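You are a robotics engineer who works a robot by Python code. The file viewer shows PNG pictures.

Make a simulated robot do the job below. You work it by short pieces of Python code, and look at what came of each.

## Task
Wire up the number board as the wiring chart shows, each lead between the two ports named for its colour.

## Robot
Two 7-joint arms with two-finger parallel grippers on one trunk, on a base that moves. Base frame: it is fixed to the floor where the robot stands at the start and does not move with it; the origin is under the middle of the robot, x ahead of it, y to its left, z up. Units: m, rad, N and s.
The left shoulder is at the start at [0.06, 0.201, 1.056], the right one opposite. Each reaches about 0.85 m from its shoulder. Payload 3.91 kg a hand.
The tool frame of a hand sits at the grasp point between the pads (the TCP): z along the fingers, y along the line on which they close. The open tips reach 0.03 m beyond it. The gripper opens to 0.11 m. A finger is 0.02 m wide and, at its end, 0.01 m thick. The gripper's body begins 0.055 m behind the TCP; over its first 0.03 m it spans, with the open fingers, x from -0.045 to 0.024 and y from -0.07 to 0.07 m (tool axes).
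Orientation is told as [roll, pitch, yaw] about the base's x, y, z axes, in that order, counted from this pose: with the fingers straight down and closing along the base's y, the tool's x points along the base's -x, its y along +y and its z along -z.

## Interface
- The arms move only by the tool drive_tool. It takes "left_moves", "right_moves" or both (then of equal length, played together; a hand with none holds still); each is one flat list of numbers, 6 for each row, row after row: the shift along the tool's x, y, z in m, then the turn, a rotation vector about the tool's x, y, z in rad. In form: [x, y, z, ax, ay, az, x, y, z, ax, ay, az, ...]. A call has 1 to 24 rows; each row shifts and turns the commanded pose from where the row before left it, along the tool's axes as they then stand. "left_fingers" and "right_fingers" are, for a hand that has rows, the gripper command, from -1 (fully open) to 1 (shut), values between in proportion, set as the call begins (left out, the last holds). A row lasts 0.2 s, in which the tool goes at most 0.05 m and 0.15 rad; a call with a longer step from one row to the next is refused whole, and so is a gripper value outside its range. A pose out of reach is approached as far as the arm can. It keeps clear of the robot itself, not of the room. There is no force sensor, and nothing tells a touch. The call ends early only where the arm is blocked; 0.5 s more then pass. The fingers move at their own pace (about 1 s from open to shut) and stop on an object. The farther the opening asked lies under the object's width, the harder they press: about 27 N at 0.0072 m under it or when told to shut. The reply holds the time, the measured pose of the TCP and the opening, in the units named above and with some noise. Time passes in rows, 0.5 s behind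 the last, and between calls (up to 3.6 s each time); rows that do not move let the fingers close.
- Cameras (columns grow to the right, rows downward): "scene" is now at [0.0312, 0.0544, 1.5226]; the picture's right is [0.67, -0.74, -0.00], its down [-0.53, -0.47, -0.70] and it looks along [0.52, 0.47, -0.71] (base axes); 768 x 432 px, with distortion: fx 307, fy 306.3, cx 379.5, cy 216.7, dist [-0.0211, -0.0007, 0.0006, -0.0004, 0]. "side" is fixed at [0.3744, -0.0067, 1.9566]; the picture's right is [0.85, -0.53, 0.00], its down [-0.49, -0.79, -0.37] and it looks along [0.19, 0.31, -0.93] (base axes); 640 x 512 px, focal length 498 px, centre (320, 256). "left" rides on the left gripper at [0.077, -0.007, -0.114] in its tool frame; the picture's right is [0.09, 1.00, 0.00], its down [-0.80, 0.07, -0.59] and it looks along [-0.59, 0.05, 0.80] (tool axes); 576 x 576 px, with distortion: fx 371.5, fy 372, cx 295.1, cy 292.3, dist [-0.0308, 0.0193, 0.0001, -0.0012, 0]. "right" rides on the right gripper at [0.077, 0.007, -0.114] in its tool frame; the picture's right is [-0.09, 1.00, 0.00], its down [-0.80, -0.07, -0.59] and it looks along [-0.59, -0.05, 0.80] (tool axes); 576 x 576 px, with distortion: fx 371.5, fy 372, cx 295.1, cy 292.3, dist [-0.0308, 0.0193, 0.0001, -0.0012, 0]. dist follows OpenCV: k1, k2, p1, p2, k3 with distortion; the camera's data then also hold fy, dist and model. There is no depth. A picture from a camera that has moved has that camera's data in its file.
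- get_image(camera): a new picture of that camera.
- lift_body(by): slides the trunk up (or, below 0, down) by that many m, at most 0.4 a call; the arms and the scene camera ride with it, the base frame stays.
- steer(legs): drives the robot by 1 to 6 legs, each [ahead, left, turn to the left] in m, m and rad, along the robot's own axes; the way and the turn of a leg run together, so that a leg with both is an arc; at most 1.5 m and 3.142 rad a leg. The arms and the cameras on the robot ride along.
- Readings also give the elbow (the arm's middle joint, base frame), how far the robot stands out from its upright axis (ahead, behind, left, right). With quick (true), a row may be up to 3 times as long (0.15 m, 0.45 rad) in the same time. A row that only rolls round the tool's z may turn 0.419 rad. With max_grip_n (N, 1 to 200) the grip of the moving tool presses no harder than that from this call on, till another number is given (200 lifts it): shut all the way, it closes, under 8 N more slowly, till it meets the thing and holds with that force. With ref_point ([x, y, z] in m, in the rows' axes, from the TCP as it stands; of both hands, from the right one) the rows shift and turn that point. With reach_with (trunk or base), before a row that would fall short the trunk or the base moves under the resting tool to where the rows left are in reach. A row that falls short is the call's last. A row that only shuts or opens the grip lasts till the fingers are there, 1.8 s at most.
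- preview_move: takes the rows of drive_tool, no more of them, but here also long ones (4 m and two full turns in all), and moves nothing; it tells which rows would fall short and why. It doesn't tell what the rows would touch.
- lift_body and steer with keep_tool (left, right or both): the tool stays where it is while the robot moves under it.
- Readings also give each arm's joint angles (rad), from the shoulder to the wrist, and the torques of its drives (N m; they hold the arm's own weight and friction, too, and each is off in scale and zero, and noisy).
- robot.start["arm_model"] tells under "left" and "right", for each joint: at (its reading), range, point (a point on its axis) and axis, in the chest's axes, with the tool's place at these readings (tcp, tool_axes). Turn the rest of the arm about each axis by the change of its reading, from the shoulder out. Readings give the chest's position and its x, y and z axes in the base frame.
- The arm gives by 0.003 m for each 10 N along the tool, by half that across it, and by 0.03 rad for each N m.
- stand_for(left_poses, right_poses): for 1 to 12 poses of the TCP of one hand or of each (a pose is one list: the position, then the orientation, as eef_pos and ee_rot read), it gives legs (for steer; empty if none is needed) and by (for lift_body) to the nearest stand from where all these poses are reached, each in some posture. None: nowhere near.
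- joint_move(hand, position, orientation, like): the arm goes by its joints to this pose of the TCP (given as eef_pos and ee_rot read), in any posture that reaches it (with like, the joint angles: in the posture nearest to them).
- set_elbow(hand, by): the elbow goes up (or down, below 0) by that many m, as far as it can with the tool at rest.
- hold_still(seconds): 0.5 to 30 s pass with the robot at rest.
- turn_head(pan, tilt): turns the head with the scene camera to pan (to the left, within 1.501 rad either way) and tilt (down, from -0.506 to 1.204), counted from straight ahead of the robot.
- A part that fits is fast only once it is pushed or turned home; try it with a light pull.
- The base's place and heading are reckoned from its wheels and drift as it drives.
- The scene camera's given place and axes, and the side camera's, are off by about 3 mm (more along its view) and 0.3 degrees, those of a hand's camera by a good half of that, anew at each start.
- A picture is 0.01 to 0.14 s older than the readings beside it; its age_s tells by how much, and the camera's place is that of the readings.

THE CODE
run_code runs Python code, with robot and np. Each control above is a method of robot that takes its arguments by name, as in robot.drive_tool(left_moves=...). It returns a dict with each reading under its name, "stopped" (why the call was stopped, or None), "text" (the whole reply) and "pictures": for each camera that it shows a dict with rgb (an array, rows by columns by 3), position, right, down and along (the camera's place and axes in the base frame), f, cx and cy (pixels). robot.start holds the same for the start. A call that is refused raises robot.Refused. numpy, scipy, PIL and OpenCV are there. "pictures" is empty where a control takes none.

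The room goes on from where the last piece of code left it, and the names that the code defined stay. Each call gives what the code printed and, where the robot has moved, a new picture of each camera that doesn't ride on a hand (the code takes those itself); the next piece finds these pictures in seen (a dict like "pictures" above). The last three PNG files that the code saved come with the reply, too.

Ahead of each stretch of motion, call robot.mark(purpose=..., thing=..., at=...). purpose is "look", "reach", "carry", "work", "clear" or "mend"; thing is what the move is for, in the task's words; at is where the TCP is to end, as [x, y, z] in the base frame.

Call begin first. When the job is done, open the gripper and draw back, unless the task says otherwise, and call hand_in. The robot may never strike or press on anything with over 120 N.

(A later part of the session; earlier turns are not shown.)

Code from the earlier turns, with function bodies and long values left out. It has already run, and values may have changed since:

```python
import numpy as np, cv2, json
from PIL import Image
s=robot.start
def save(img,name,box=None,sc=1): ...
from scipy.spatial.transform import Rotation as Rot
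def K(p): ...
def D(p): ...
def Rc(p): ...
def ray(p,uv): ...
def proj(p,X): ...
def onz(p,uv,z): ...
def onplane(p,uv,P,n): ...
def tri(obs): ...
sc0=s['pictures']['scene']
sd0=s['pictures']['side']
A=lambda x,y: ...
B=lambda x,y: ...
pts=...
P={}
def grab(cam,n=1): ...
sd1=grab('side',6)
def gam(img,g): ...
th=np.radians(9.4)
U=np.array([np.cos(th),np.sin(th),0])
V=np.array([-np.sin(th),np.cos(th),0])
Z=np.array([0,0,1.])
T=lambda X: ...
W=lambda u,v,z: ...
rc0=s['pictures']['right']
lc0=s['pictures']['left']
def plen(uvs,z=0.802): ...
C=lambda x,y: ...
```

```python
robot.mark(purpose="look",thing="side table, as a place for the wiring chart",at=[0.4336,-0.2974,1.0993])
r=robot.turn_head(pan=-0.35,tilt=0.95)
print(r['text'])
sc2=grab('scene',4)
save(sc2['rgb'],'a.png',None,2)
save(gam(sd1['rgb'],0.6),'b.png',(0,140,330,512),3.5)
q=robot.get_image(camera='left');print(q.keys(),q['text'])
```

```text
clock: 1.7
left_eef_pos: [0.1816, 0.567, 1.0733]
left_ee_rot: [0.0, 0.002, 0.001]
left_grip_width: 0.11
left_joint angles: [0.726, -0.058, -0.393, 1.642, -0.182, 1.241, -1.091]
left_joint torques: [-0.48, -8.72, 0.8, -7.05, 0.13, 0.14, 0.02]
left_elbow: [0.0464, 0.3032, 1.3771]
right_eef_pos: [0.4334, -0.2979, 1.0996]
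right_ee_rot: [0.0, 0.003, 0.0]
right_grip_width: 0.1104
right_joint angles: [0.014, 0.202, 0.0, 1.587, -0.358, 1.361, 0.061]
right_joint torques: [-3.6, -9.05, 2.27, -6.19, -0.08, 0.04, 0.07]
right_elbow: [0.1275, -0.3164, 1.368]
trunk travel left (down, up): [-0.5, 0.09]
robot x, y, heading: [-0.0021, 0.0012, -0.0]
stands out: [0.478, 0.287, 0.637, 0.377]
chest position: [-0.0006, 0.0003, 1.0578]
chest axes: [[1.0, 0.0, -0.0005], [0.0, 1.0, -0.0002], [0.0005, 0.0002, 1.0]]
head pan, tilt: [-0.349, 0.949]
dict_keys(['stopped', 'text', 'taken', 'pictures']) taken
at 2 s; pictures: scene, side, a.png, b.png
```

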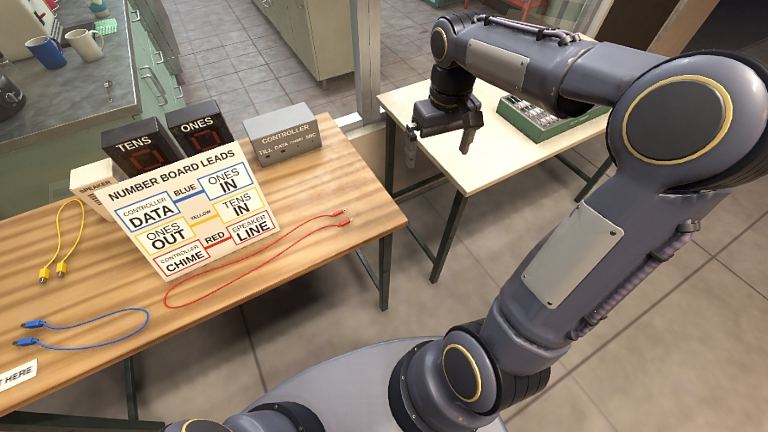

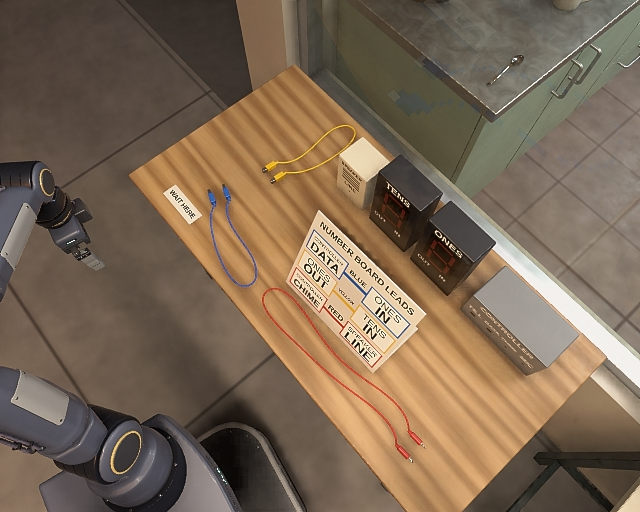

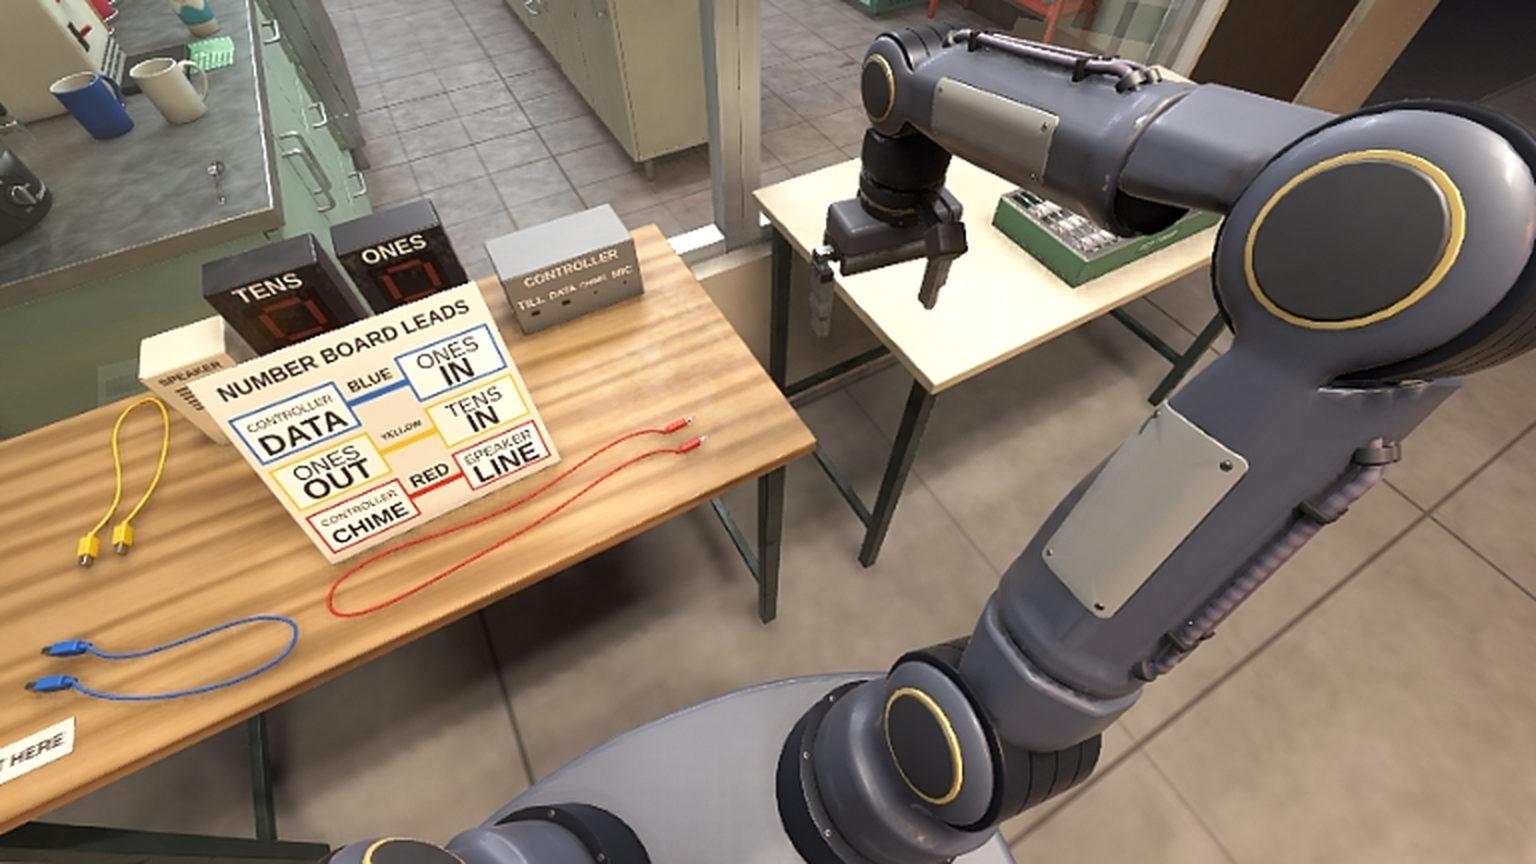

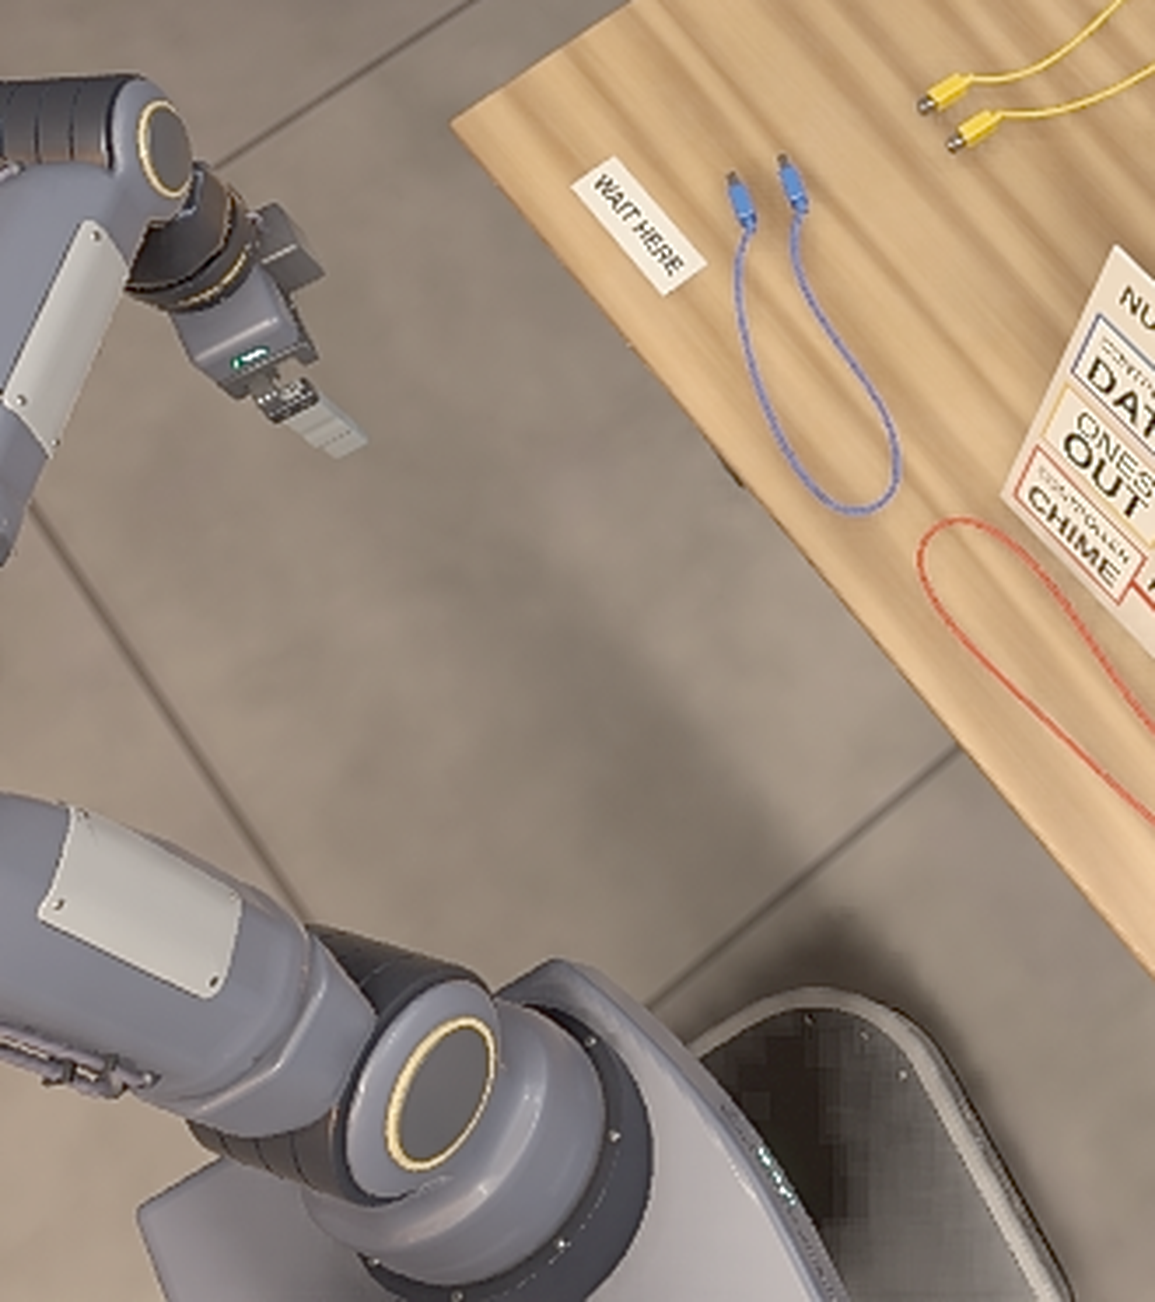

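```python
E=lambda x,y:(x/2-.5,y/2-.5)
X,e=tri([(sc2,E(933,390)),(rc0,(222/1.5,292/1.5))]);print('white corner',T(X),e)
for n,q in {'w_near':(933,390),'w_far':(754,191),'tray_n':(1075,288),'tray_f':(993,222),'t_nr':(817,444),'t_fr':(656,224),'t_nl':(0,822)}.items(): print(n,T(onz(sc2,E(*q),0.8)))
for n,q in {'legR':(768,622),'legW':(866,566),'leg?':(265,840)}.items(): print(n,T(onz(sc2,E(*q),0.0)))
for n,q in {'leg1':(557,188),'leg2':(55,228)}.items(): print(n,T(onz(lc0,np.array(q)/1.5,0.0)))
print('legL top',T(onz(sc0,A(70,400),0.76)),'bottom',T(onz(sc0,A(185,703),0.0)))
for z in(0.8,0.85,0.9):
    print(z,[onz(sc2,E(*q),z)[:2] for q in[(520,800),(620,735),(740,690),(870,672)]],[onz(sd1,(q[0]/3.5,140+q[1]/3.5),z)[:2] for q in[(555,960),(640,1010),(720,1090),(800,1200),(850,1300)]])
ps=[robot.get_image(camera='right')['pictures']['right'] for _ in range(8)]
print(np.std([p['position'] for p in ps],0),np.std([p['along'] for p in ps],0),np.mean([p['position'] for p in ps],0))
save(sc2['rgb'],'a.png',(395,55,505,175),10)
save(gam(sd1['rgb'],0.6),'b.png',(25,175,115,280),11)
```

```text
white corner [ 0.4207 -0.55    0.7975] [np.float64(0.001671099839715636), np.float64(0.0016710998397154574)]
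w_near [ 0.4203 -0.5467  0.8   ]
w_far [ 1.0033 -0.5632  0.8   ]
tray_n [ 0.4807 -0.9083  0.8   ]
tray_f [ 0.6928 -0.9118  0.8   ]
t_nr [ 0.4224 -0.3415  0.8   ]
t_fr [ 1.     -0.3492  0.8   ]
t_nl [0.4334 0.6261 0.8   ]
legR [ 0.4642 -0.2962  0.    ]
legW [ 0.4668 -0.5941  0.    ]
leg? [0.5734 0.8496 0.    ]
leg1 [0.4676 0.7444 0.    ]
leg2 [ 0.4667 -0.2964  0.    ]
legL top [0.4311 0.6907 0.76  ] bottom [0.4764 0.7431 0.    ]
0.8 [array([0.1733, 0.1825]), array([0.1985, 0.0745]), array([ 0.1983, -0.0595]), array([ 0.1666, -0.202 ])] [array([0.1102, 0.2473]), array([0.1428, 0.1919]), array([0.1643, 0.1236]), array([0.1774, 0.0428]), array([ 0.1773, -0.0208])]
0.85 [array([0.1639, 0.168 ]), array([0.1873, 0.0675]), array([ 0.1871, -0.057 ]), array([ 0.1576, -0.1895])] [array([0.1216, 0.2363]), array([0.1529, 0.1833]), array([0.1734, 0.118 ]), array([0.1859, 0.0406]), array([ 0.1858, -0.0202])]
0.9 [array([0.1544, 0.1534]), array([0.1761, 0.0606]), array([ 0.1759, -0.0546]), array([ 0.1487, -0.1771])] [array([0.133 , 0.2253]), array([0.1629, 0.1747]), array([0.1825, 0.1124]), array([0.1944, 0.0385]), array([ 0.1943, -0.0196])]
[0. 0. 0.] [0. 0. 0.] [ 0.3553 -0.2908  1.2126]
at 2 s; pictures: a.png, b.png
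```

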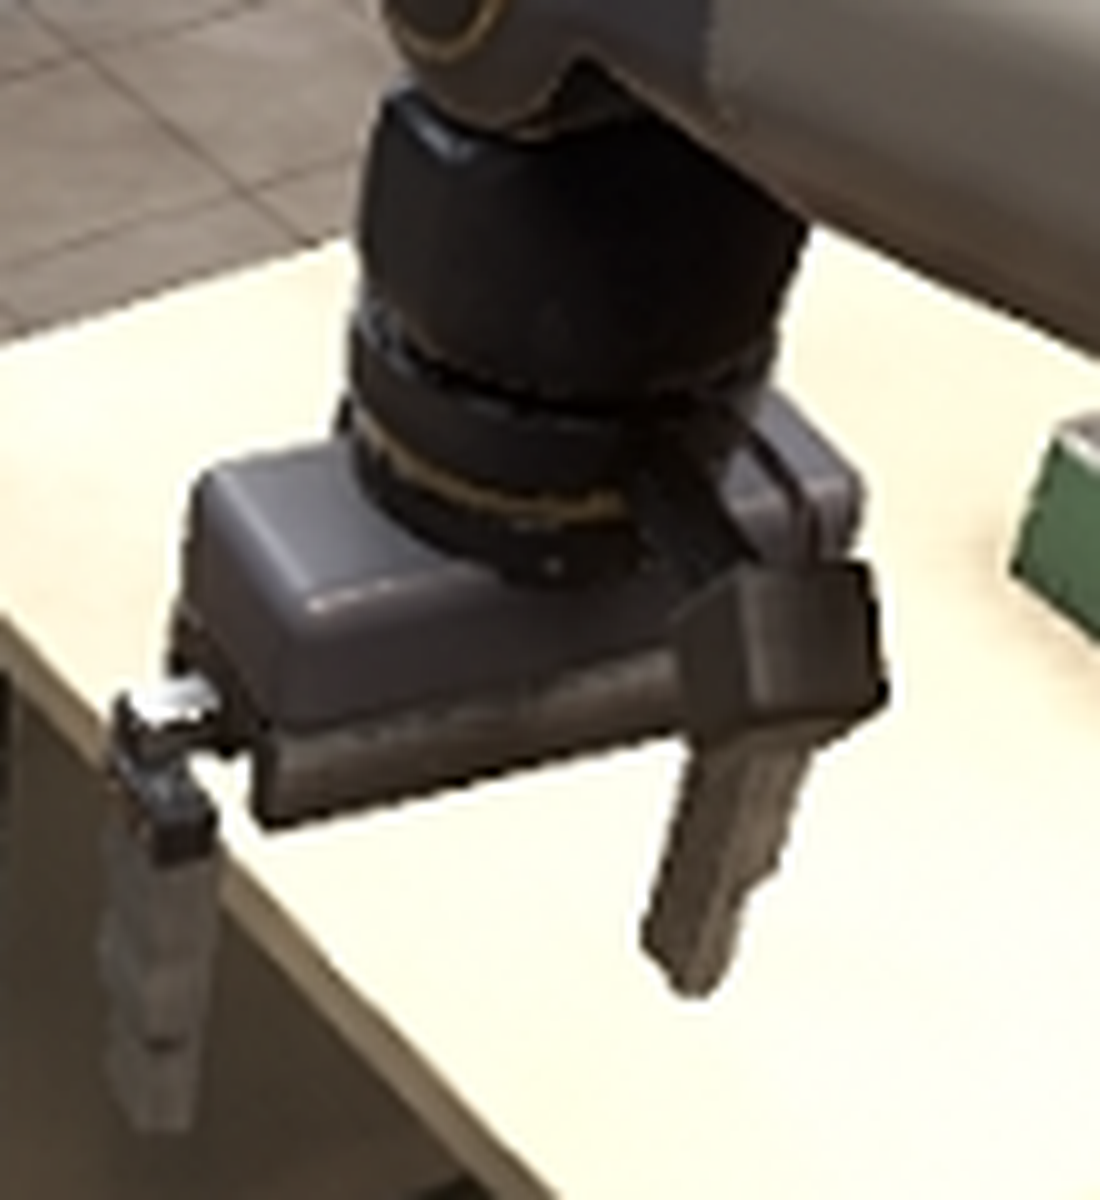

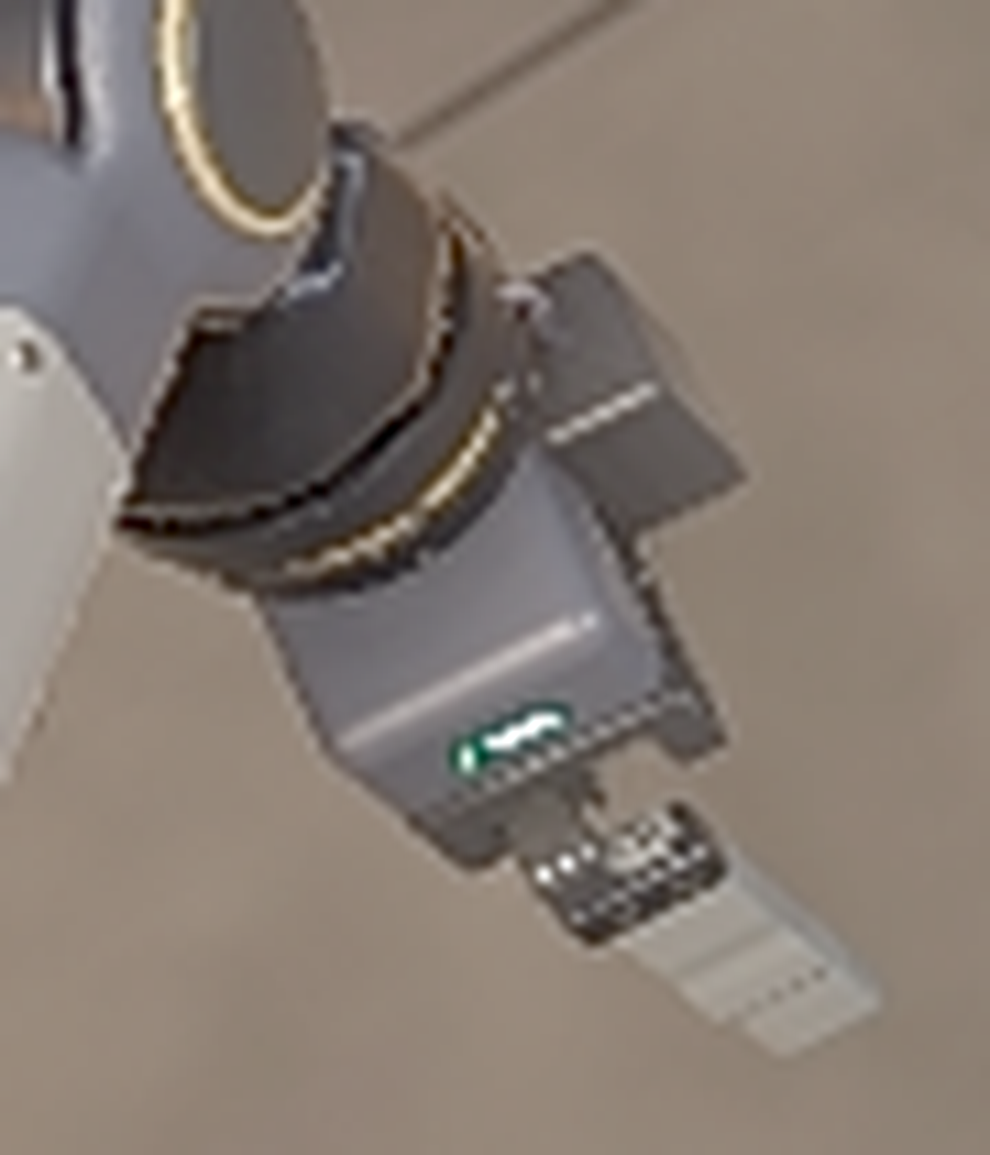

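```python
from scipy.optimize import least_squares
AM=s['arm_model']
def fk(h,q,full=False):
    m=AM[h];R=np.eye(3);t=np.zeros(3);pts=[]
    for i in range(7):
        a=np.array(m['axis'][i]);a=a/np.linalg.norm(a);p=np.array(m['point'][i])
        pts.append(R@p+t)
        Ri=Rot.from_rotvec(a*(q[i]-m['at'][i])).as_matrix()
        t=R@(p-Ri@p)+t;R=R@Ri
    P_=R@np.array(m['tcp'])+t;Rt=R@np.array(m['tool_axes']).T
    return (P_,Rt,pts) if full else (P_,Rt)
def Rz(a): return Rot.from_rotvec([0,0,a]).as_matrix()
def ik(h,p,R,stand,q0=None):
    # stand: x,y,heading,chest z
    Rb=Rz(stand[2]);pc=Rb.T@(p-np.array([stand[0],stand[1],stand[3]]));Rr=Rb.T@R
    rg=np.array(AM[h]['range']);q0=np.array(AM[h]['at'] if q0 is None else q0);q0=np.clip(q0,rg[:,0]+.01,rg[:,1]-.01)
    def f(q):
        a,b=fk(h,q);return np.r_[(a-pc)*10,Rot.from_matrix(b@Rr.T).as_rotvec()*2,0.01*(q-q0),0.02*q[2]]
    o=least_squares(f,q0,bounds=(rg[:,0],rg[:,1]));q=o.x;e=f(q)
    return q,np.linalg.norm(e[:3])/10,np.linalg.norm(e[3:6])/2,np.min(np.minimum(q-rg[:,0],rg[:,1]-q))
def Rplug(psi,al):
    d=np.array([np.cos(psi),np.sin(psi),0]);z=np.sin(al)*d-np.cos(al)*Z;y=np.cross(Z,d);return np.array([np.cross(y,z),y,z]).T
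ZG=0.028;AL=np.radians(25)
def gpose(G,psi,al=AL,zg=ZG):
    R=Rplug(psi,al);return G-R[:,2]*zg,R
def stand(u,v,hd,z): X=W(u,v,0);return [X[0],X[1],th+np.radians(hd),z]
def test(n,h,G,psi,st,j7=0):
    p,R=gpose(W(*G),th+np.radians(psi));q0=[0,0.3,0,1.3,0,1.3,j7]
    q,e,er,mg=ik(h,p,R,st,q0);print(n,h,np.round(q,2),'err %.4f %.3f margin %.2f'%(e,er,mg))
for st in[(0.21,0.45,0,1.14),(0.21,0.40,0,1.10),(0.20,0.45,10,1.12),(0.2,0.35,15,1.12)]:
    print(st);S=stand(*st)
    for j7 in(-2.5,2.5):
        test('y2','right',(0.735,0.517,0.807),180,S,j7);test('y1','left',(0.74,0.558,0.807),180,S,j7)
    test('b2','right',(0.597,0.57,0.807),66,S);test('b1','left',(0.558,0.583,0.807),66,S)
    test('t_in','left',(0.81,0.18,0.837),0,S);test('o_out','right',(0.81,0.088,0.837),0,S)
    test('o_in','left',(0.81,0.03,0.837),0,S);test('data','right',(0.81,-0.125,0.837),0,S)
```

```text
(0.21, 0.45, 0, 1.14)
y2 right [-0.36  1.7  -0.01  0.42 -0.14  1.56 -2.67] err 0.0000 0.000 margin 0.34
y1 left [-0.09  1.4  -0.02  0.87 -0.27  1.36 -2.86] err 0.0000 0.000 margin 0.14
y2 right [-0.76  1.93 -1.61  0.83  1.57  1.69  3.  ] err 0.0227 0.167 margin 0.00
y1 left [-0.44  1.59 -0.97  0.87  0.72  1.45  3.  ] err 0.0001 0.001 margin 0.00
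b2 right [-0.62  1.21 -0.08  1.86 -0.22 -0.11 -0.36] err 0.0000 0.000 margin 0.79
b1 left [-1.13  1.42 -0.74  2.12  0.57  0.18  1.34] err 0.0000 0.000 margin 0.53
t_in left [-0.75  1.94 -0.1   0.03 -0.5   1.12  0.92] err 0.0013 0.006 margin 0.00
o_out right [ 0.32  0.93 -0.1   1.49 -0.3   0.2  -0.16] err 0.0000 0.000 margin 1.13
o_in left [-0.88  1.98 -0.1   0.03 -0.51  0.88  1.05] err 0.0687 0.276 margin 0.00
data right [ 0.73  1.07  0.05  0.9   0.01  0.63 -0.8 ] err 0.0000 0.000 margin 0.86
(0.21, 0.4, 0, 1.1)
y2 right [-0.45  1.84 -0.02  0.03 -0.08  1.8  -2.61] err 0.0014 0.007 margin 0.00
y1 left [-0.03  1.27 -0.02  0.96 -0.3   1.39 -2.92] err 0.0000 0.000 margin 0.09
y2 right [-0.84  1.88 -1.58  0.85  1.57  1.7   3.  ] err 0.0334 0.247 margin 0.00
y1 left [-0.35  1.4  -0.78  0.96  0.44  1.41  3.  ] err 0.0000 0.000 margin 0.00
b2 right [-0.75  1.17 -0.07  1.78 -0.26  0.04 -0.2 ] err 0.0000 0.000 margin 0.88
b1 left [-1.05  1.26 -0.83  2.25  0.57  0.12  1.14] err 0.0000 0.000 margin 0.41
t_in left [-0.76  1.57 -0.14  0.68 -0.54  0.87  1.03] err 0.0000 0.000 margin 0.49
o_out right [ 0.15  0.85 -0.18  1.58 -0.35  0.22  0.02] err 0.0000 0.000 margin 1.08
o_in left [-0.85  1.91 -0.1   0.03 -0.49  1.03  0.99] err 0.0406 0.180 margin 0.00
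data right [ 0.65  0.92  0.03  1.13 -0.05  0.55 -0.67] err 0.0000 0.000 margin 1.09
(0.2, 0.45, 10, 1.12)
y2 right [-0.2   1.46 -0.01  0.75 -0.15  1.42 -2.63] err 0.0000 0.000 margin 0.37
y1 left [-0.27  1.6  -0.02  0.49 -0.24  1.6  -2.91] err 0.0000 0.000 margin 0.09
y2 right [-0.64  1.89 -1.68  0.93  1.56  1.77  3.  ] err 0.0138 0.102 margin 0.00
y1 left [-0.53  1.89 -1.75  0.55  1.49  1.82  3.  ] err 0.0028 0.017 margin 0.00
b2 right [-0.51  1.09 -0.13  1.98 -0.16 -0.15 -0.39] err 0.0000 0.000 margin 0.67
b1 left [-1.22  1.37 -0.72  2.    0.25  0.3   1.55] err 0.0000 0.000 margin 0.65
t_in left [-0.89  1.95 -0.09  0.03 -0.46  1.05  0.87] err 0.0203 0.091 margin 0.00
o_out right [ 0.54  0.78 -0.07  1.58 -0.25  0.19 -0.25] err 0.0000 0.000 margin 1.07
o_in left [-1.02  1.99 -0.09  0.03 -0.46  0.82  1.  ] err 0.0892 0.340 margin 0.00
data right [ 0.94  0.95  0.05  0.98  0.1   0.63 -0.89] err 0.0000 0.000 margin 0.94
(0.2, 0.35, 15, 1.12)
y2 right [-0.25  1.63 -0.01  0.42 -0.09  1.56 -2.53] err 0.0000 0.000 margin 0.38
y1 left [-0.12  1.67  0.5   0.34 -0.83  1.73 -3.  ] err 0.0002 0.001 margin 0.00
y2 right [-0.69  1.84 -1.56  0.95  1.57  1.65  3.  ] err 0.0318 0.251 margin 0.00
y1 left [-0.36  1.75 -1.19  0.35  0.85  1.73  3.  ] err 0.0004 0.003 margin 0.00
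b2 right [-0.67  1.18 -0.18  1.78 -0.12 -0.04 -0.19] err 0.0000 0.000 margin 0.87
b1 left [-1.04  1.33 -0.78  2.06  0.48  0.12  1.06] err 0.0000 0.000 margin 0.59
t_in left [-0.87  1.76 -0.1   0.41 -0.46  0.93  0.83] err 0.0000 0.000 margin 0.30
o_out right [ 0.28  0.77 -0.29  1.75 -0.19  0.05 -0.06] err 0.0000 0.000 margin 0.90
o_in left [-1.01  1.98 -0.09  0.03 -0.44  0.93  0.9 ] err 0.0493 0.205 margin 0.00
data right [ 0.95  0.79  0.08  1.37  0.03  0.37 -0.74] err 0.0000 0.000 margin 1.27
at 2 s; pictures: none, as the robot has not moved
```

```python
R0=np.diag([-1.,1,-1])
def Rof(e): return Rot.from_euler('xyz',e).as_matrix()@R0
def eul(R): return Rot.from_matrix(R@R0.T).as_euler('xyz')
last=r
cmd={h:[(np.array(s[h+'_eef_pos'])+np.array(r[h+'_eef_pos']))/2,R0.copy()] for h in('left','right')}
def meas(h,r=None):
    r=r or last;return np.array(r[h+'_eef_pos']),Rof(r[h+'_ee_rot'])
def rep(r,hs=('left','right')):
    print('t',r['clock'],'stopped',r['stopped'],'base',r['robot x, y, heading'],'chest',r['chest position'])
    for h in hs:
        p,R=meas(h,r)
        print(h,'T',T(p),'dev mm',np.round(T(p-cmd[h][0])*1000,1),'rot mrad',np.round(T(Rot.from_matrix(R@cmd[h][1].T).as_rotvec())*1000),'w',r[h+'_grip_width'],'\n   q',r[h+'_joint angles'],'tau',r[h+'_joint torques'])
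    if r['stopped']: print(r['text'])
def dense(start,wps,rad=0.04):
    # polyline with rounded corners, densely sampled: positions, rotations
    ps=[start[0]]+[w[0] for w in wps];Rs=[start[1]]+[w[1] for w in wps];Pp=[ps[0]];RR=[Rs[0]]
    for i in range(len(wps)):
        w=Rot.from_matrix(Rs[i].T@Rs[i+1]).as_rotvec()
        n=max(2,int(max(np.linalg.norm(ps[i+1]-ps[i])/0.001,np.linalg.norm(w)/0.003)))
        for t in np.linspace(0,1,n+1)[1:]:
            Pp.append(ps[i]+t*(ps[i+1]-ps[i]));RR.append(Rs[i]@Rot.from_rotvec(w*t).as_matrix())
    Pp=np.array(Pp);Q=Rot.from_matrix(np.array(RR)).as_quat()
    for i in range(1,len(Q)):
        if Q[i]@Q[i-1]<0:Q[i]*=-1
    k=int(rad/0.001);N=len(Pp)
    if len(wps)>1 and k>0:
        P2=Pp.copy();Q2=Q.copy()
        for i in range(N):
            m=min(k,i,N-1-i);P2[i]=Pp[i-m:i+m+1].mean(0);Q2[i]=Q[i-m:i+m+1].mean(0)
        Pp,Q=P2,Q2
    return Pp,Rot.from_quat(Q)
def cost(Pp,Q,v,w):
    c=np.maximum(np.linalg.norm(np.diff(Pp,axis=0),axis=1)/v,(Q[:-1].inv()*Q[1:]).magnitude()/w)+1e-9
    return np.r_[0,np.cumsum(c)]
def sample(Pp,Q,c,n,ease=True):
    from scipy.spatial.transform import Slerp
    wt=np.ones(n)
    if ease and n>=4: wt[0]=0.55;wt[-1]=0.4;wt[-2]=0.8
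    t=np.clip(np.cumsum(wt)/wt.sum()*c[-1],0,c[-1]);sl=Slerp(c,Q)
    return [(np.array([np.interp(x,c,Pp[:,j]) for j in range(3)]),sl(x).as_matrix()) for x in t]
def plan(paths,v=0.045,w=0.135,rad=0.04,n=None,ease=True):
    dd={h:dense(cmd[h],wp,rad) for h,wp in paths.items()};cs={h:cost(*dd[h],v,w) for h in dd}
    tot=max(c[-1] for c in cs.values())
    if n is None:
        n=max(1,int(np.ceil(tot-1e-3)))
        if ease and n>=3:n=int(np.ceil(tot+1.25))
    return {h:sample(*dd[h],cs[h],n,ease) for h in dd}
def rows(start,poses):
    p,R=start;out=[]
    for p2,R2 in poses:
        out+=list(R.T@(p2-p))+list(Rot.from_matrix(R.T@R2).as_rotvec());p,R=p2,R2
    return [float(round(x,6)) for x in out]
def fing(wd): return float(np.clip(1-wd/0.055,-1,1))
def play(pl,op={},quiet=False,**kw):
    global last
    n=len(next(iter(pl.values())));nc=int(np.ceil(n/24));ed=np.linspace(0,n,nc+1).round().astype(int)
    for a,b in zip(ed[:-1],ed[1:]):
        args=dict(kw)
        for h in pl:
            args[h+'_moves']=rows(cmd[h],pl[h][a:b])
            if h in op and a==0: args[h+'_fingers']=fing(op[h])
        last=robot.drive_tool(**args)
        for h in pl: cmd[h]=[pl[h][b-1][0].copy(),pl[h][b-1][1].copy()]
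        if last['stopped']: break
    if not quiet or last['stopped']: rep(last,tuple(pl))
    return last
def prev(pl):
    n=len(next(iter(pl.values())));idx=sorted(set(np.linspace(0,n-1,min(n,24)).round().astype(int)))
    o=robot.preview_move(**{h+'_moves':rows(cmd[h],[pl[h][i] for i in idx]) for h in pl});print(n,'rows:',o['text']);return o
def drive_to(u,v,hd=0,**kw):
    global last
    x,y,h0=last['robot x, y, heading'];S=stand(u,v,hd,0);dth=S[2]-h0
    d=Rz(-h0-dth/2)@np.array([S[0]-x,S[1]-y,0])/np.sinc(dth/2/np.pi)
    last=robot.steer(legs=[[float(d[0]),float(d[1]),float(dth)]],**kw)
    x2,y2,h2=last['robot x, y, heading'];Rd=Rz(h2-h0)
    for h in cmd: cmd[h]=[Rd@(cmd[h][0]-[x,y,0])+[x2,y2,0],Rd@cmd[h][1]]
    rep(last);return last
for k,(a,b,c) in {'tl':((604,171),(567,390),(185,381)),'tr':((1029,308),(889,702),(477,279)),'bl':((517,466),(468,605),(333,563)),'br':((875,624),(729,879),(561,459))}.items():
    X,e=tri([(sc0,A(*a)),(sd0,B(*b)),(sc2,E(*c))]);P['chart_'+k]=X;print(k,T(X),np.round(np.array(e)*1000,1))
def chart_pose(top,yaw,beta=np.radians(30),lean=np.radians(25),depth=0.012):
    a=Rz(yaw)@U;b=Rz(yaw)@V;dn=-np.sin(lean)*a-np.cos(lean)*Z;n=np.cos(lean)*a-np.sin(lean)*Z
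    z=np.cos(beta)*dn+np.sin(beta)*b;y=-n
    return top+depth*dn,np.array([np.cross(y,z),y,z]).T
S=stand(0.18,-0.04,0,1.058)
for top,yw in[(W(0.675,0.134,1.04),0.026),(W(0.63,-0.25,1.08),-0.78),(W(0.59,-0.685,1.04),-1.57)]:
    print(ik('right',*chart_pose(top,yw),S))
test('r1','left',(0.545,-0.18,0.806),-90,S);test('r2','right',(0.504,-0.18,0.806),-90,S);test('line','left',(0.81,0.348,0.837),0,S);test('chime','right',(0.81,-0.175,0.837),0,S)
robot.mark(purpose="reach",thing="wiring chart",at=[float(x) for x in chart_pose(W(0.675,0.134,1.04),0.026)[0]])
drive_to(0.18,-0.04)
last=robot.turn_head(pan=0.0,tilt=0.9)
```

```text
tl [0.6702 0.2834 1.0408] [2.5 0.6 2.4]
tr [ 0.6787 -0.0172  1.0421] [1.1 1.  2. ]
bl [0.5594 0.2795 0.8047] [2.5 0.5 2.4]
br [ 0.5686 -0.0191  0.8068] [1.4 1.  1. ]
(array([-0.4625,  1.1211,  0.196 ,  0.8447,  0.2003,  1.4167, -0.8914]), np.float64(8.464894900930156e-06), np.float64(5.4253214955958385e-05), np.float64(0.5904374620135051))
(array([ 0.2117,  0.2555,  0.0512,  1.7083,  0.3392,  1.1575, -0.9854]), np.float64(3.959693789448064e-06), np.float64(5.665951031945692e-05), np.float64(0.8496166848390247))
(array([ 1.0817,  0.6005,  0.0576,  0.8982,  0.4584,  1.4437, -1.0276]), np.float64(6.182791071707714e-06), np.float64(5.676689639706404e-05), np.float64(0.5634409147294233))
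r1 left [-0.45  1.03  0.2   1.85 -0.41  0.25 -0.63] err 0.0000 0.000 margin 0.80
r2 right [-1.04  1.03 -0.66  2.14 -0.2   0.54  2.31] err 0.0000 0.000 margin 0.51
line left [ 0.33  0.82 -0.05  1.35 -0.26  0.45 -0.23] err 0.0000 0.000 margin 1.24
chime right [-0.28  0.94 -0.25  1.5  -0.55  0.38  0.58] err 0.0000 0.000 margin 1.12
t 3.5 stopped None base [0.1828, -0.0141, 0.158] chest [0.1854, -0.0129, 1.0579]
left T [0.3633 0.5239 1.0733] dev mm [-1.3  3.4  0.7] rot mrad [-2.  3.  3.] w 0.11 
   q [0.726, -0.058, -0.393, 1.642, -0.182, 1.241, -1.091] tau [-0.71, -8.45, 0.98, -7.31, 0.08, 0.18, 0.06]
right T [ 0.612  -0.3405  1.0963] dev mm [ 0.2  4.7 -3.1] rot mrad [0. 2. 5.] w 0.1104 
   q [0.014, 0.204, 0.0, 1.587, -0.358, 1.361, 0.065] tau [-3.59, -8.73, 2.24, -6.43, -0.07, 0.08, 0.05]
at 5 s; pictures: scene, side
```

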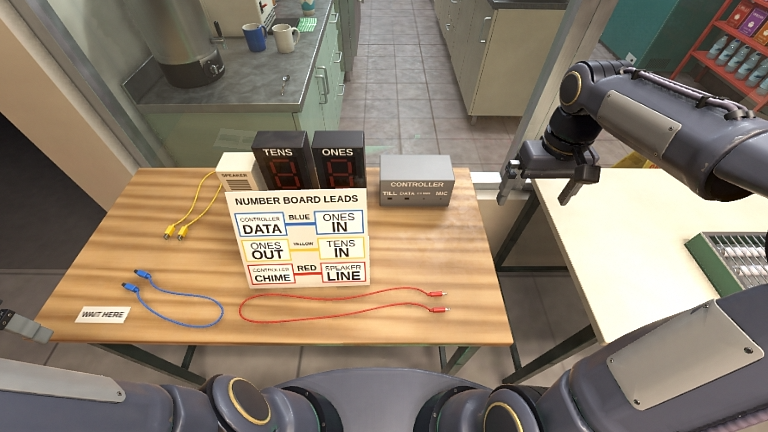

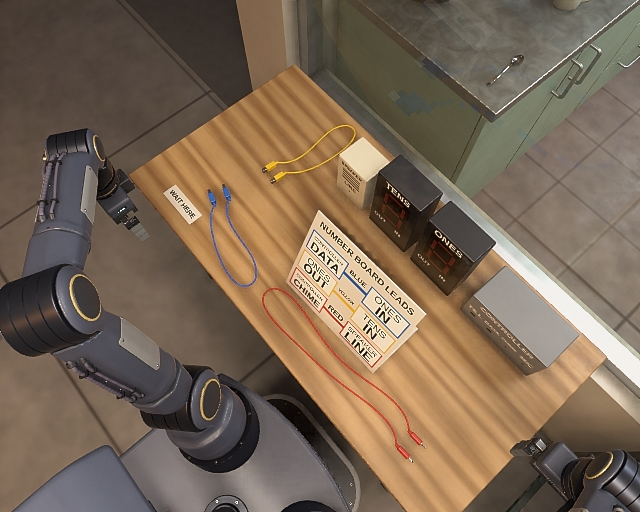

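```python
rs=[]
for i in range(8):
    q=robot.hold_still(seconds=0.5);rs.append(q)
    print(q['clock'],q['right_eef_pos'],q['right_ee_rot'],q['left_eef_pos'],q['robot x, y, heading'],q['chest position'],q['right_joint angles'],q['right_elbow'])
last=q
sc3=grab('scene',3);print({k:v for k,v in sc3.items() if k!='rgb'})
def draw(p,pts,name,box=None,sc=3,g=1.0):
    img=gam(p['rgb'],g);box=box or (0,0,img.shape[1],img.shape[0])
    im=np.array(Image.fromarray(img).crop(box).resize((int((box[2]-box[0])*sc),int((box[3]-box[1])*sc)),Image.BICUBIC))
    if len(pts):
        for u_,v_ in proj(p,pts):
            c=(int(round((u_+.5-box[0])*sc-.5)),int(round((v_+.5-box[1])*sc-.5)));cv2.drawMarker(im,c,(0,255,0),cv2.MARKER_CROSS,9,1)
    Image.fromarray(im).save(name)
draw(sc3,list(P.values()),'a.png',(110,120,490,340),4)
```

```text
5.2 [0.6591, -0.2362, 1.0963] [0.0, 0.002, 0.163] [0.2728, 0.5762, 1.0733] [0.1827, -0.0142, 0.158] [0.1852, -0.013, 1.0579] [0.014, 0.202, 0.0, 1.587, -0.358, 1.361, 0.065] [0.3636, -0.3016, 1.3675]
5.8 [0.6592, -0.2362, 1.0963] [0.0, 0.002, 0.163] [0.2728, 0.5762, 1.0733] [0.1827, -0.0142, 0.158] [0.1852, -0.013, 1.0579] [0.014, 0.202, 0.0, 1.587, -0.358, 1.361, 0.065] [0.3636, -0.3016, 1.3675]
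6.3 [0.6592, -0.2362, 1.0963] [0.0, 0.002, 0.163] [0.2729, 0.5762, 1.0733] [0.1827, -0.0142, 0.158] [0.1853, -0.013, 1.0579] [0.014, 0.202, 0.0, 1.587, -0.358, 1.361, 0.065] [0.3636, -0.3016, 1.3675]
6.8 [0.6592, -0.2362, 1.0963] [0.0, 0.002, 0.163] [0.2728, 0.5762, 1.0733] [0.1827, -0.0142, 0.158] [0.1853, -0.013, 1.0579] [0.014, 0.202, 0.0, 1.587, -0.358, 1.361, 0.065] [0.3636, -0.3016, 1.3675]
7.3 [0.6592, -0.2362, 1.0963] [0.0, 0.002, 0.163] [0.2728, 0.5762, 1.0733] [0.1827, -0.0142, 0.158] [0.1853, -0.013, 1.0579] [0.014, 0.202, 0.0, 1.587, -0.358, 1.361, 0.065] [0.3636, -0.3016, 1.3675]
7.8 [0.6592, -0.2362, 1.0963] [0.0, 0.002, 0.163] [0.2728, 0.5762, 1.0733] [0.1827, -0.0142, 0.158] [0.1853, -0.013, 1.0579] [0.014, 0.202, 0.0, 1.587, -0.358, 1.361, 0.065] [0.3636, -0.3016, 1.3675]
8.3 [0.6592, -0.2362, 1.0963] [0.0, 0.002, 0.163] [0.2728, 0.5762, 1.0733] [0.1827, -0.0142, 0.158] [0.1853, -0.013, 1.0579] [0.014, 0.202, 0.0, 1.587, -0.358, 1.361, 0.065] [0.3636, -0.3016, 1.3675]
8.8 [0.6592, -0.2362, 1.0963] [0.0, 0.002, 0.163] [0.2728, 0.5762, 1.0733] [0.1827, -0.0142, 0.158] [0.1853, -0.013, 1.0579] [0.014, 0.202, 0.0, 1.587, -0.358, 1.361, 0.065] [0.3636, -0.3016, 1.3675]
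{'position': array([ 0.2303, -0.0053,  1.5139]), 'right': array([ 0.1576, -0.9875,  0.0002]), 'down': array([-0.7752, -0.1238, -0.6194]), 'along': array([ 0.6117,  0.0974, -0.7851]), 'f': 307.0, 'cx': 379.5, 'cy': 216.7, 'fy': 306.3, 'dist': array([-0.0211, -0.0007,  0.0006, -0.0004,  0.    ]), 'model': 'radial', 'age_s': 0.044}
at 9 s; pictures: scene, side, a.png
```

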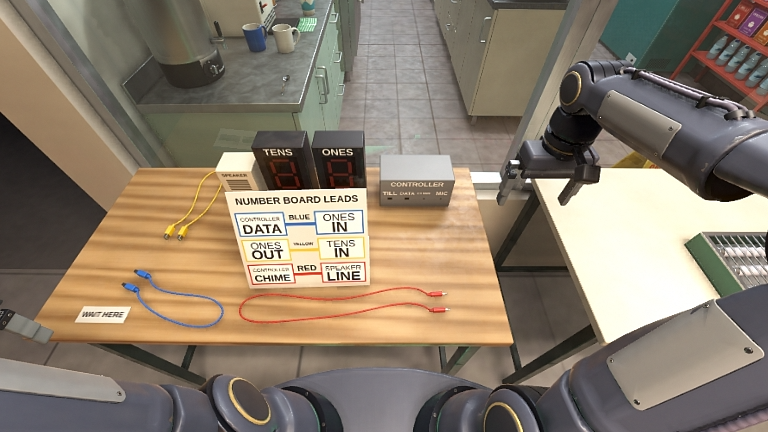

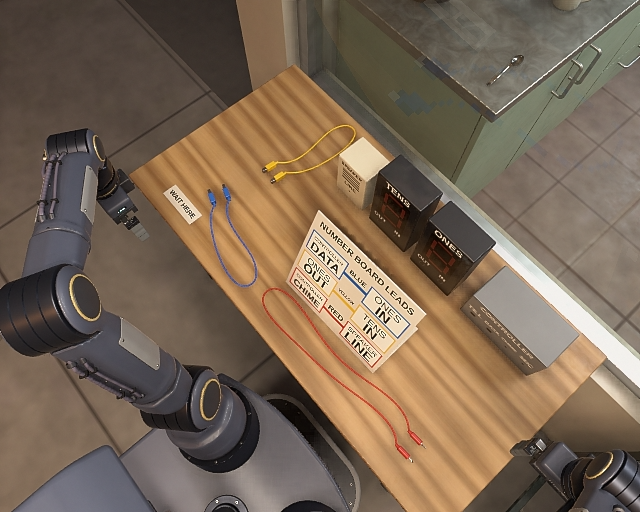

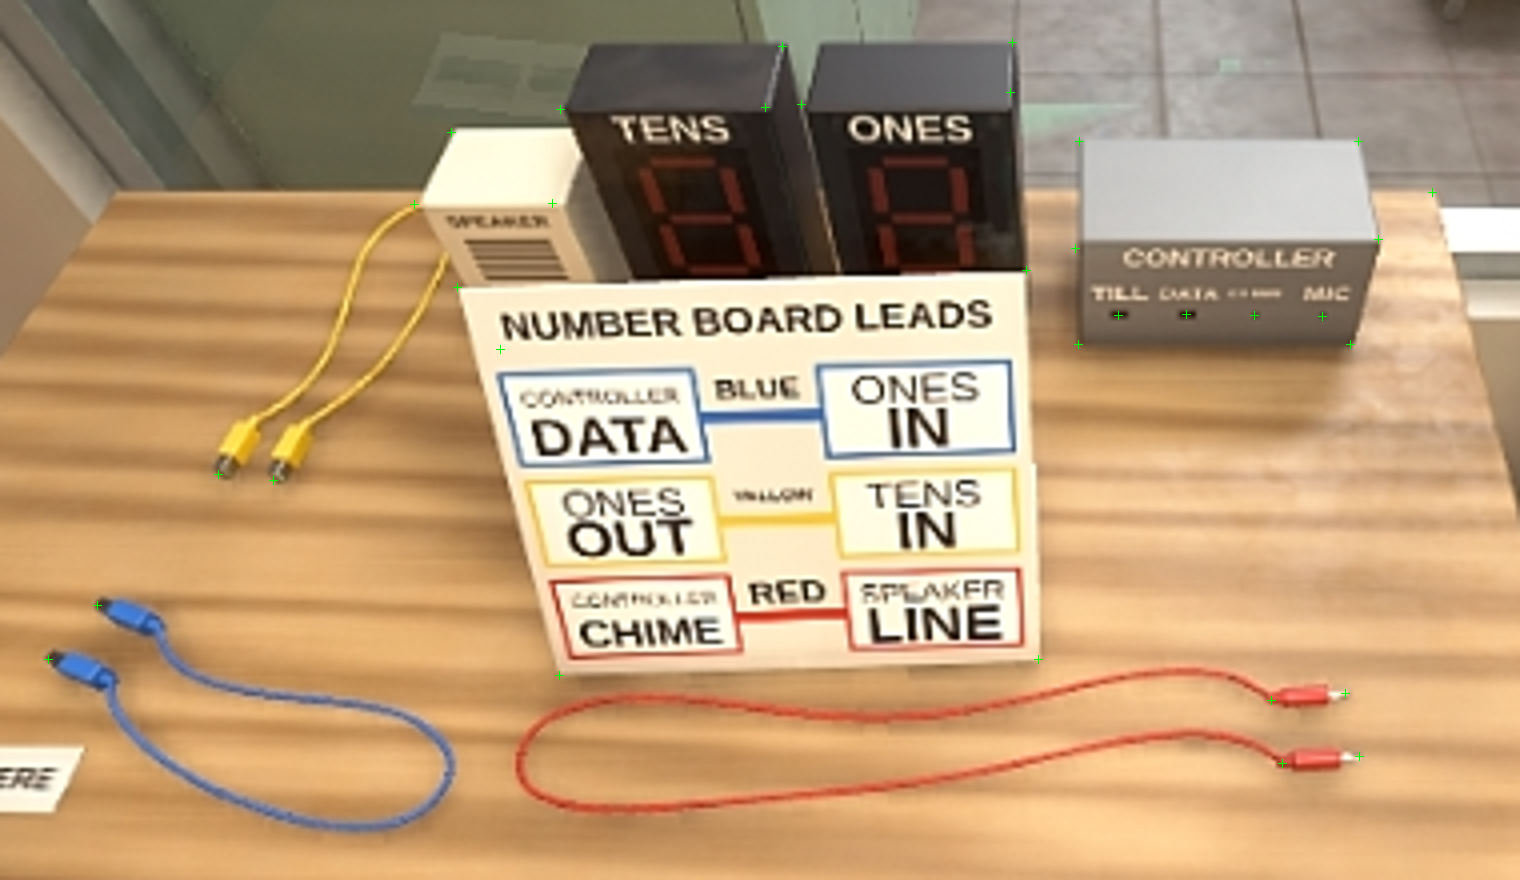

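```python
print(proj(sc3,[P['chart_tl'],P['chart_bl'],P['chart_tr'],P['chart_br']]), [(110+x/4-.5,120+y/4-.5) for x,y in[(460,288),(560,673),(1027,270),(1039,659)]])
for h in cmd: cmd[h]=list(meas(h))
top0=(P['chart_tl']+P['chart_tr'])/2;yaw0=0.029
pg,Rg=chart_pose(top0,yaw0);pre=pg-0.085*Rg[:,2]
mid=(cmd['right'][0]+pre)/2+0.035*Z
Rm=cmd['right'][1]@Rot.from_rotvec(0.55*Rot.from_matrix(cmd['right'][1].T@Rg).as_rotvec()).as_matrix()
pl=plan({'right':[(mid,Rm),(pre,Rg)]},rad=0.12);o=prev(pl)
```

```text
[[223.7852 191.2748]
 [249.3015 288.4914]
 [366.1094 187.1595]
 [369.1561 284.3254]] [(224.5, 191.5), (249.5, 287.75), (366.25, 187.0), (369.25, 284.25)]
14 rows: every row is in reach
at 9 s; pictures: scene, side
```

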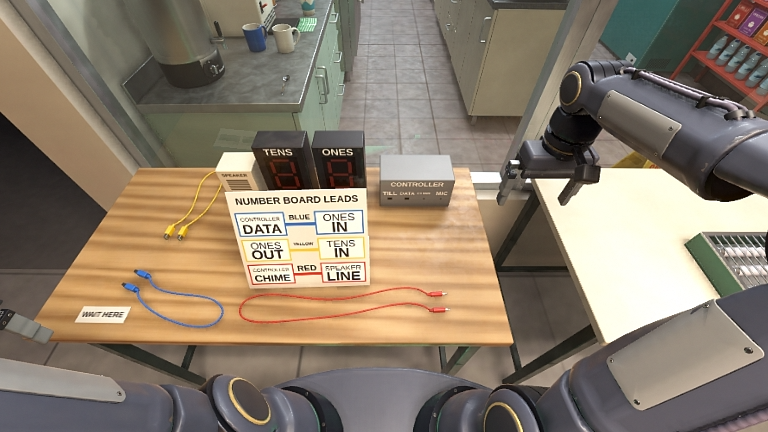

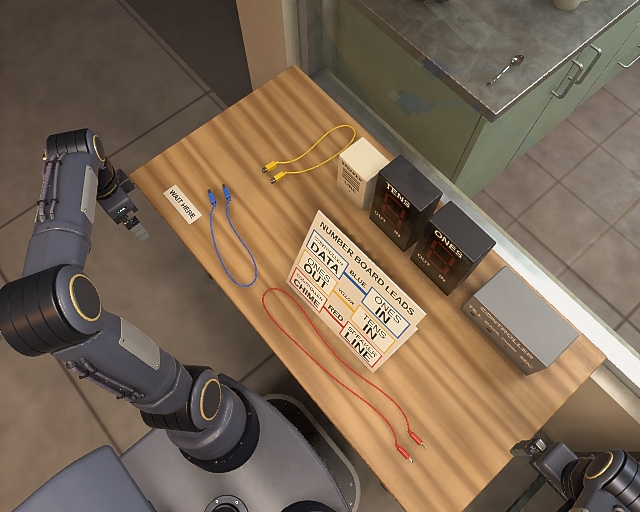

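```python
robot.mark(purpose="reach",thing="wiring chart",at=[float(x) for x in pg])
play(pl,{'right':0.05})
h1=grab('right')
draw(h1,[P['chart_tl']+(P['chart_tr']-P['chart_tl'])*t for t in np.linspace(0,0.7,8)]+[P['chart_bl'],P['chart_br']],'a.png',None,2)
```

```text
t 12.1 stopped None base [0.1827, -0.0142, 0.158] chest [0.1855, -0.0125, 1.0579]
right T [0.706  0.0929 1.0982] dev mm [4.3 1.6 0.9] rot mrad [-1.  1. -1.] w 0.0494 
   q [-0.377, 1.159, 0.459, 0.55, -0.033, 1.695, -0.792] tau [-6.79, -19.04, 3.01, -5.12, 0.48, 0.06, 0.04]
at 12 s; pictures: scene, side, a.png
```

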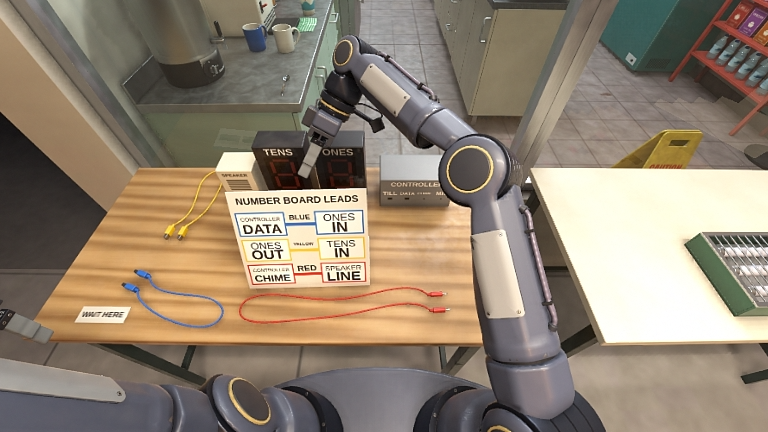

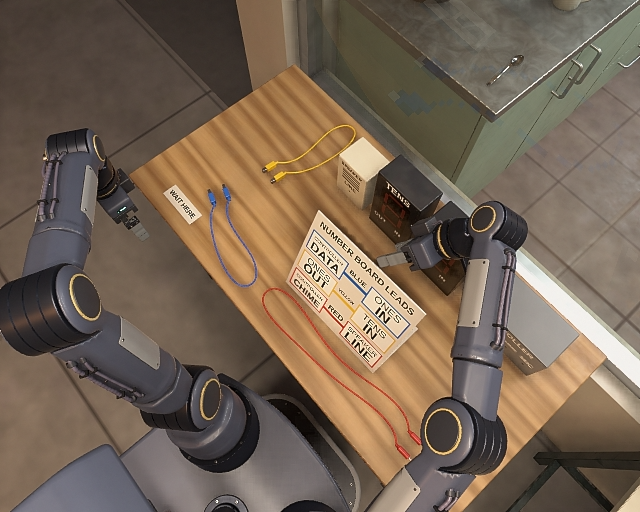

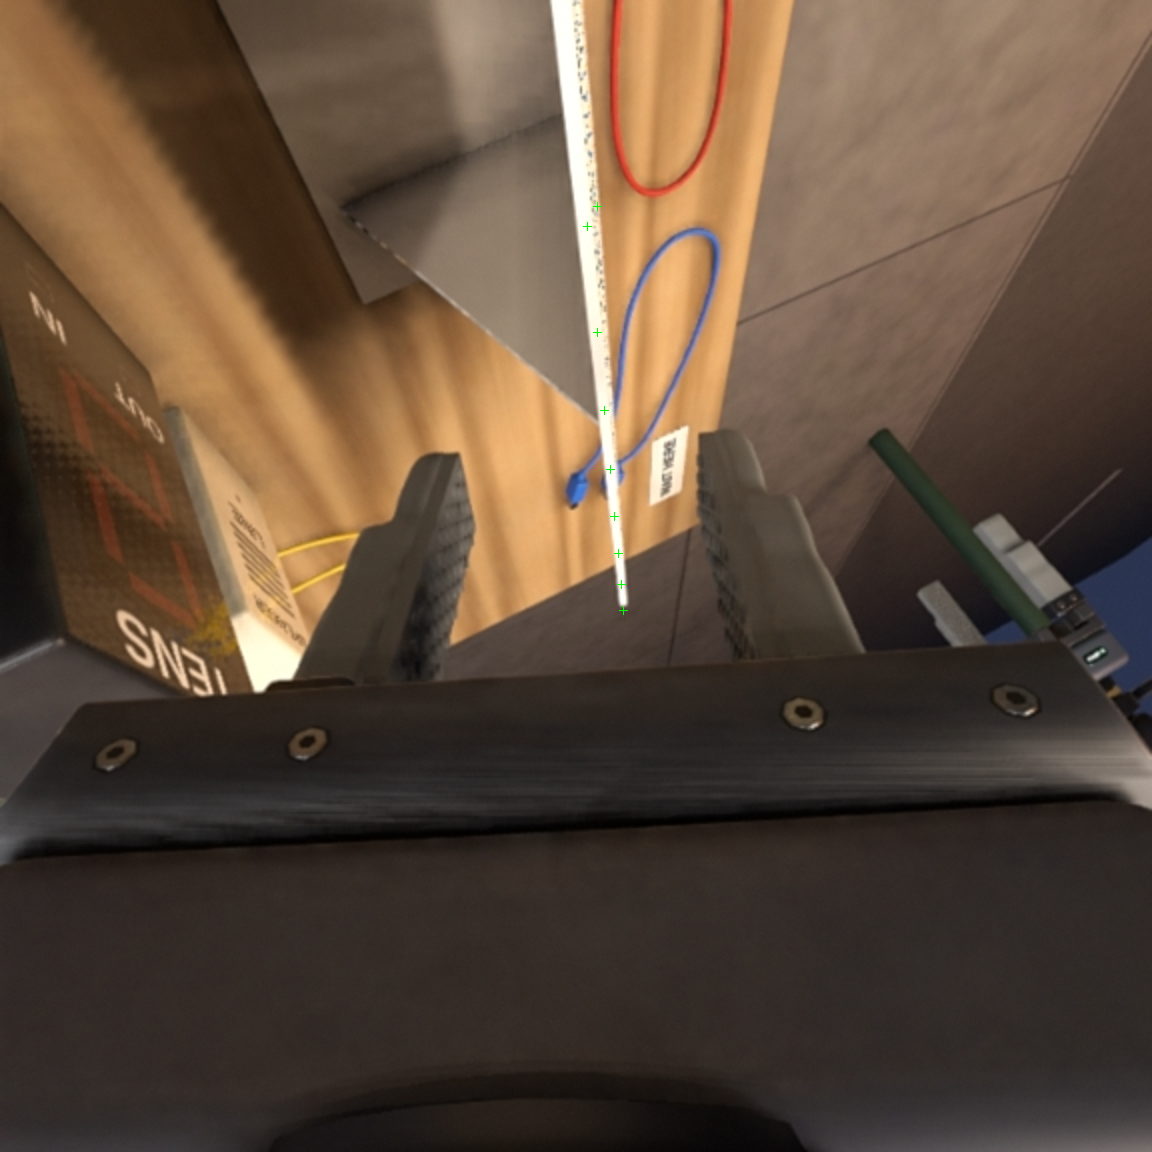

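```python
b=onz(h1,E(343,207),0.804);t_=onplane(h1,E(600,422),b,V);print('strut',T(b),T(t_),'foot corner',T(onz(h1,E(365,302),0.803)))
Xe=onz(h1,E(622,607),1.0408);print('tl',T(Xe),T(P['chart_tl']))
for q in[(563,0),(588,250),(606,450)]: print(T(onz(h1,E(*q),1.041)))
def sync(*hs):
    for h in hs or('left','right'): cmd[h]=list(meas(h))
```

```text
strut [0.7003 0.2214 0.804 ] [0.6499 0.2214 0.9846] foot corner [0.709  0.2812 0.803 ]
tl [0.6709 0.2782 1.0408] [0.6702 0.2834 1.0408]
[0.6773 0.0327 1.041 ]
[0.676  0.0793 1.041 ]
[0.6745 0.1524 1.041 ]
at 12 s; pictures: none, as the robot has not moved
```

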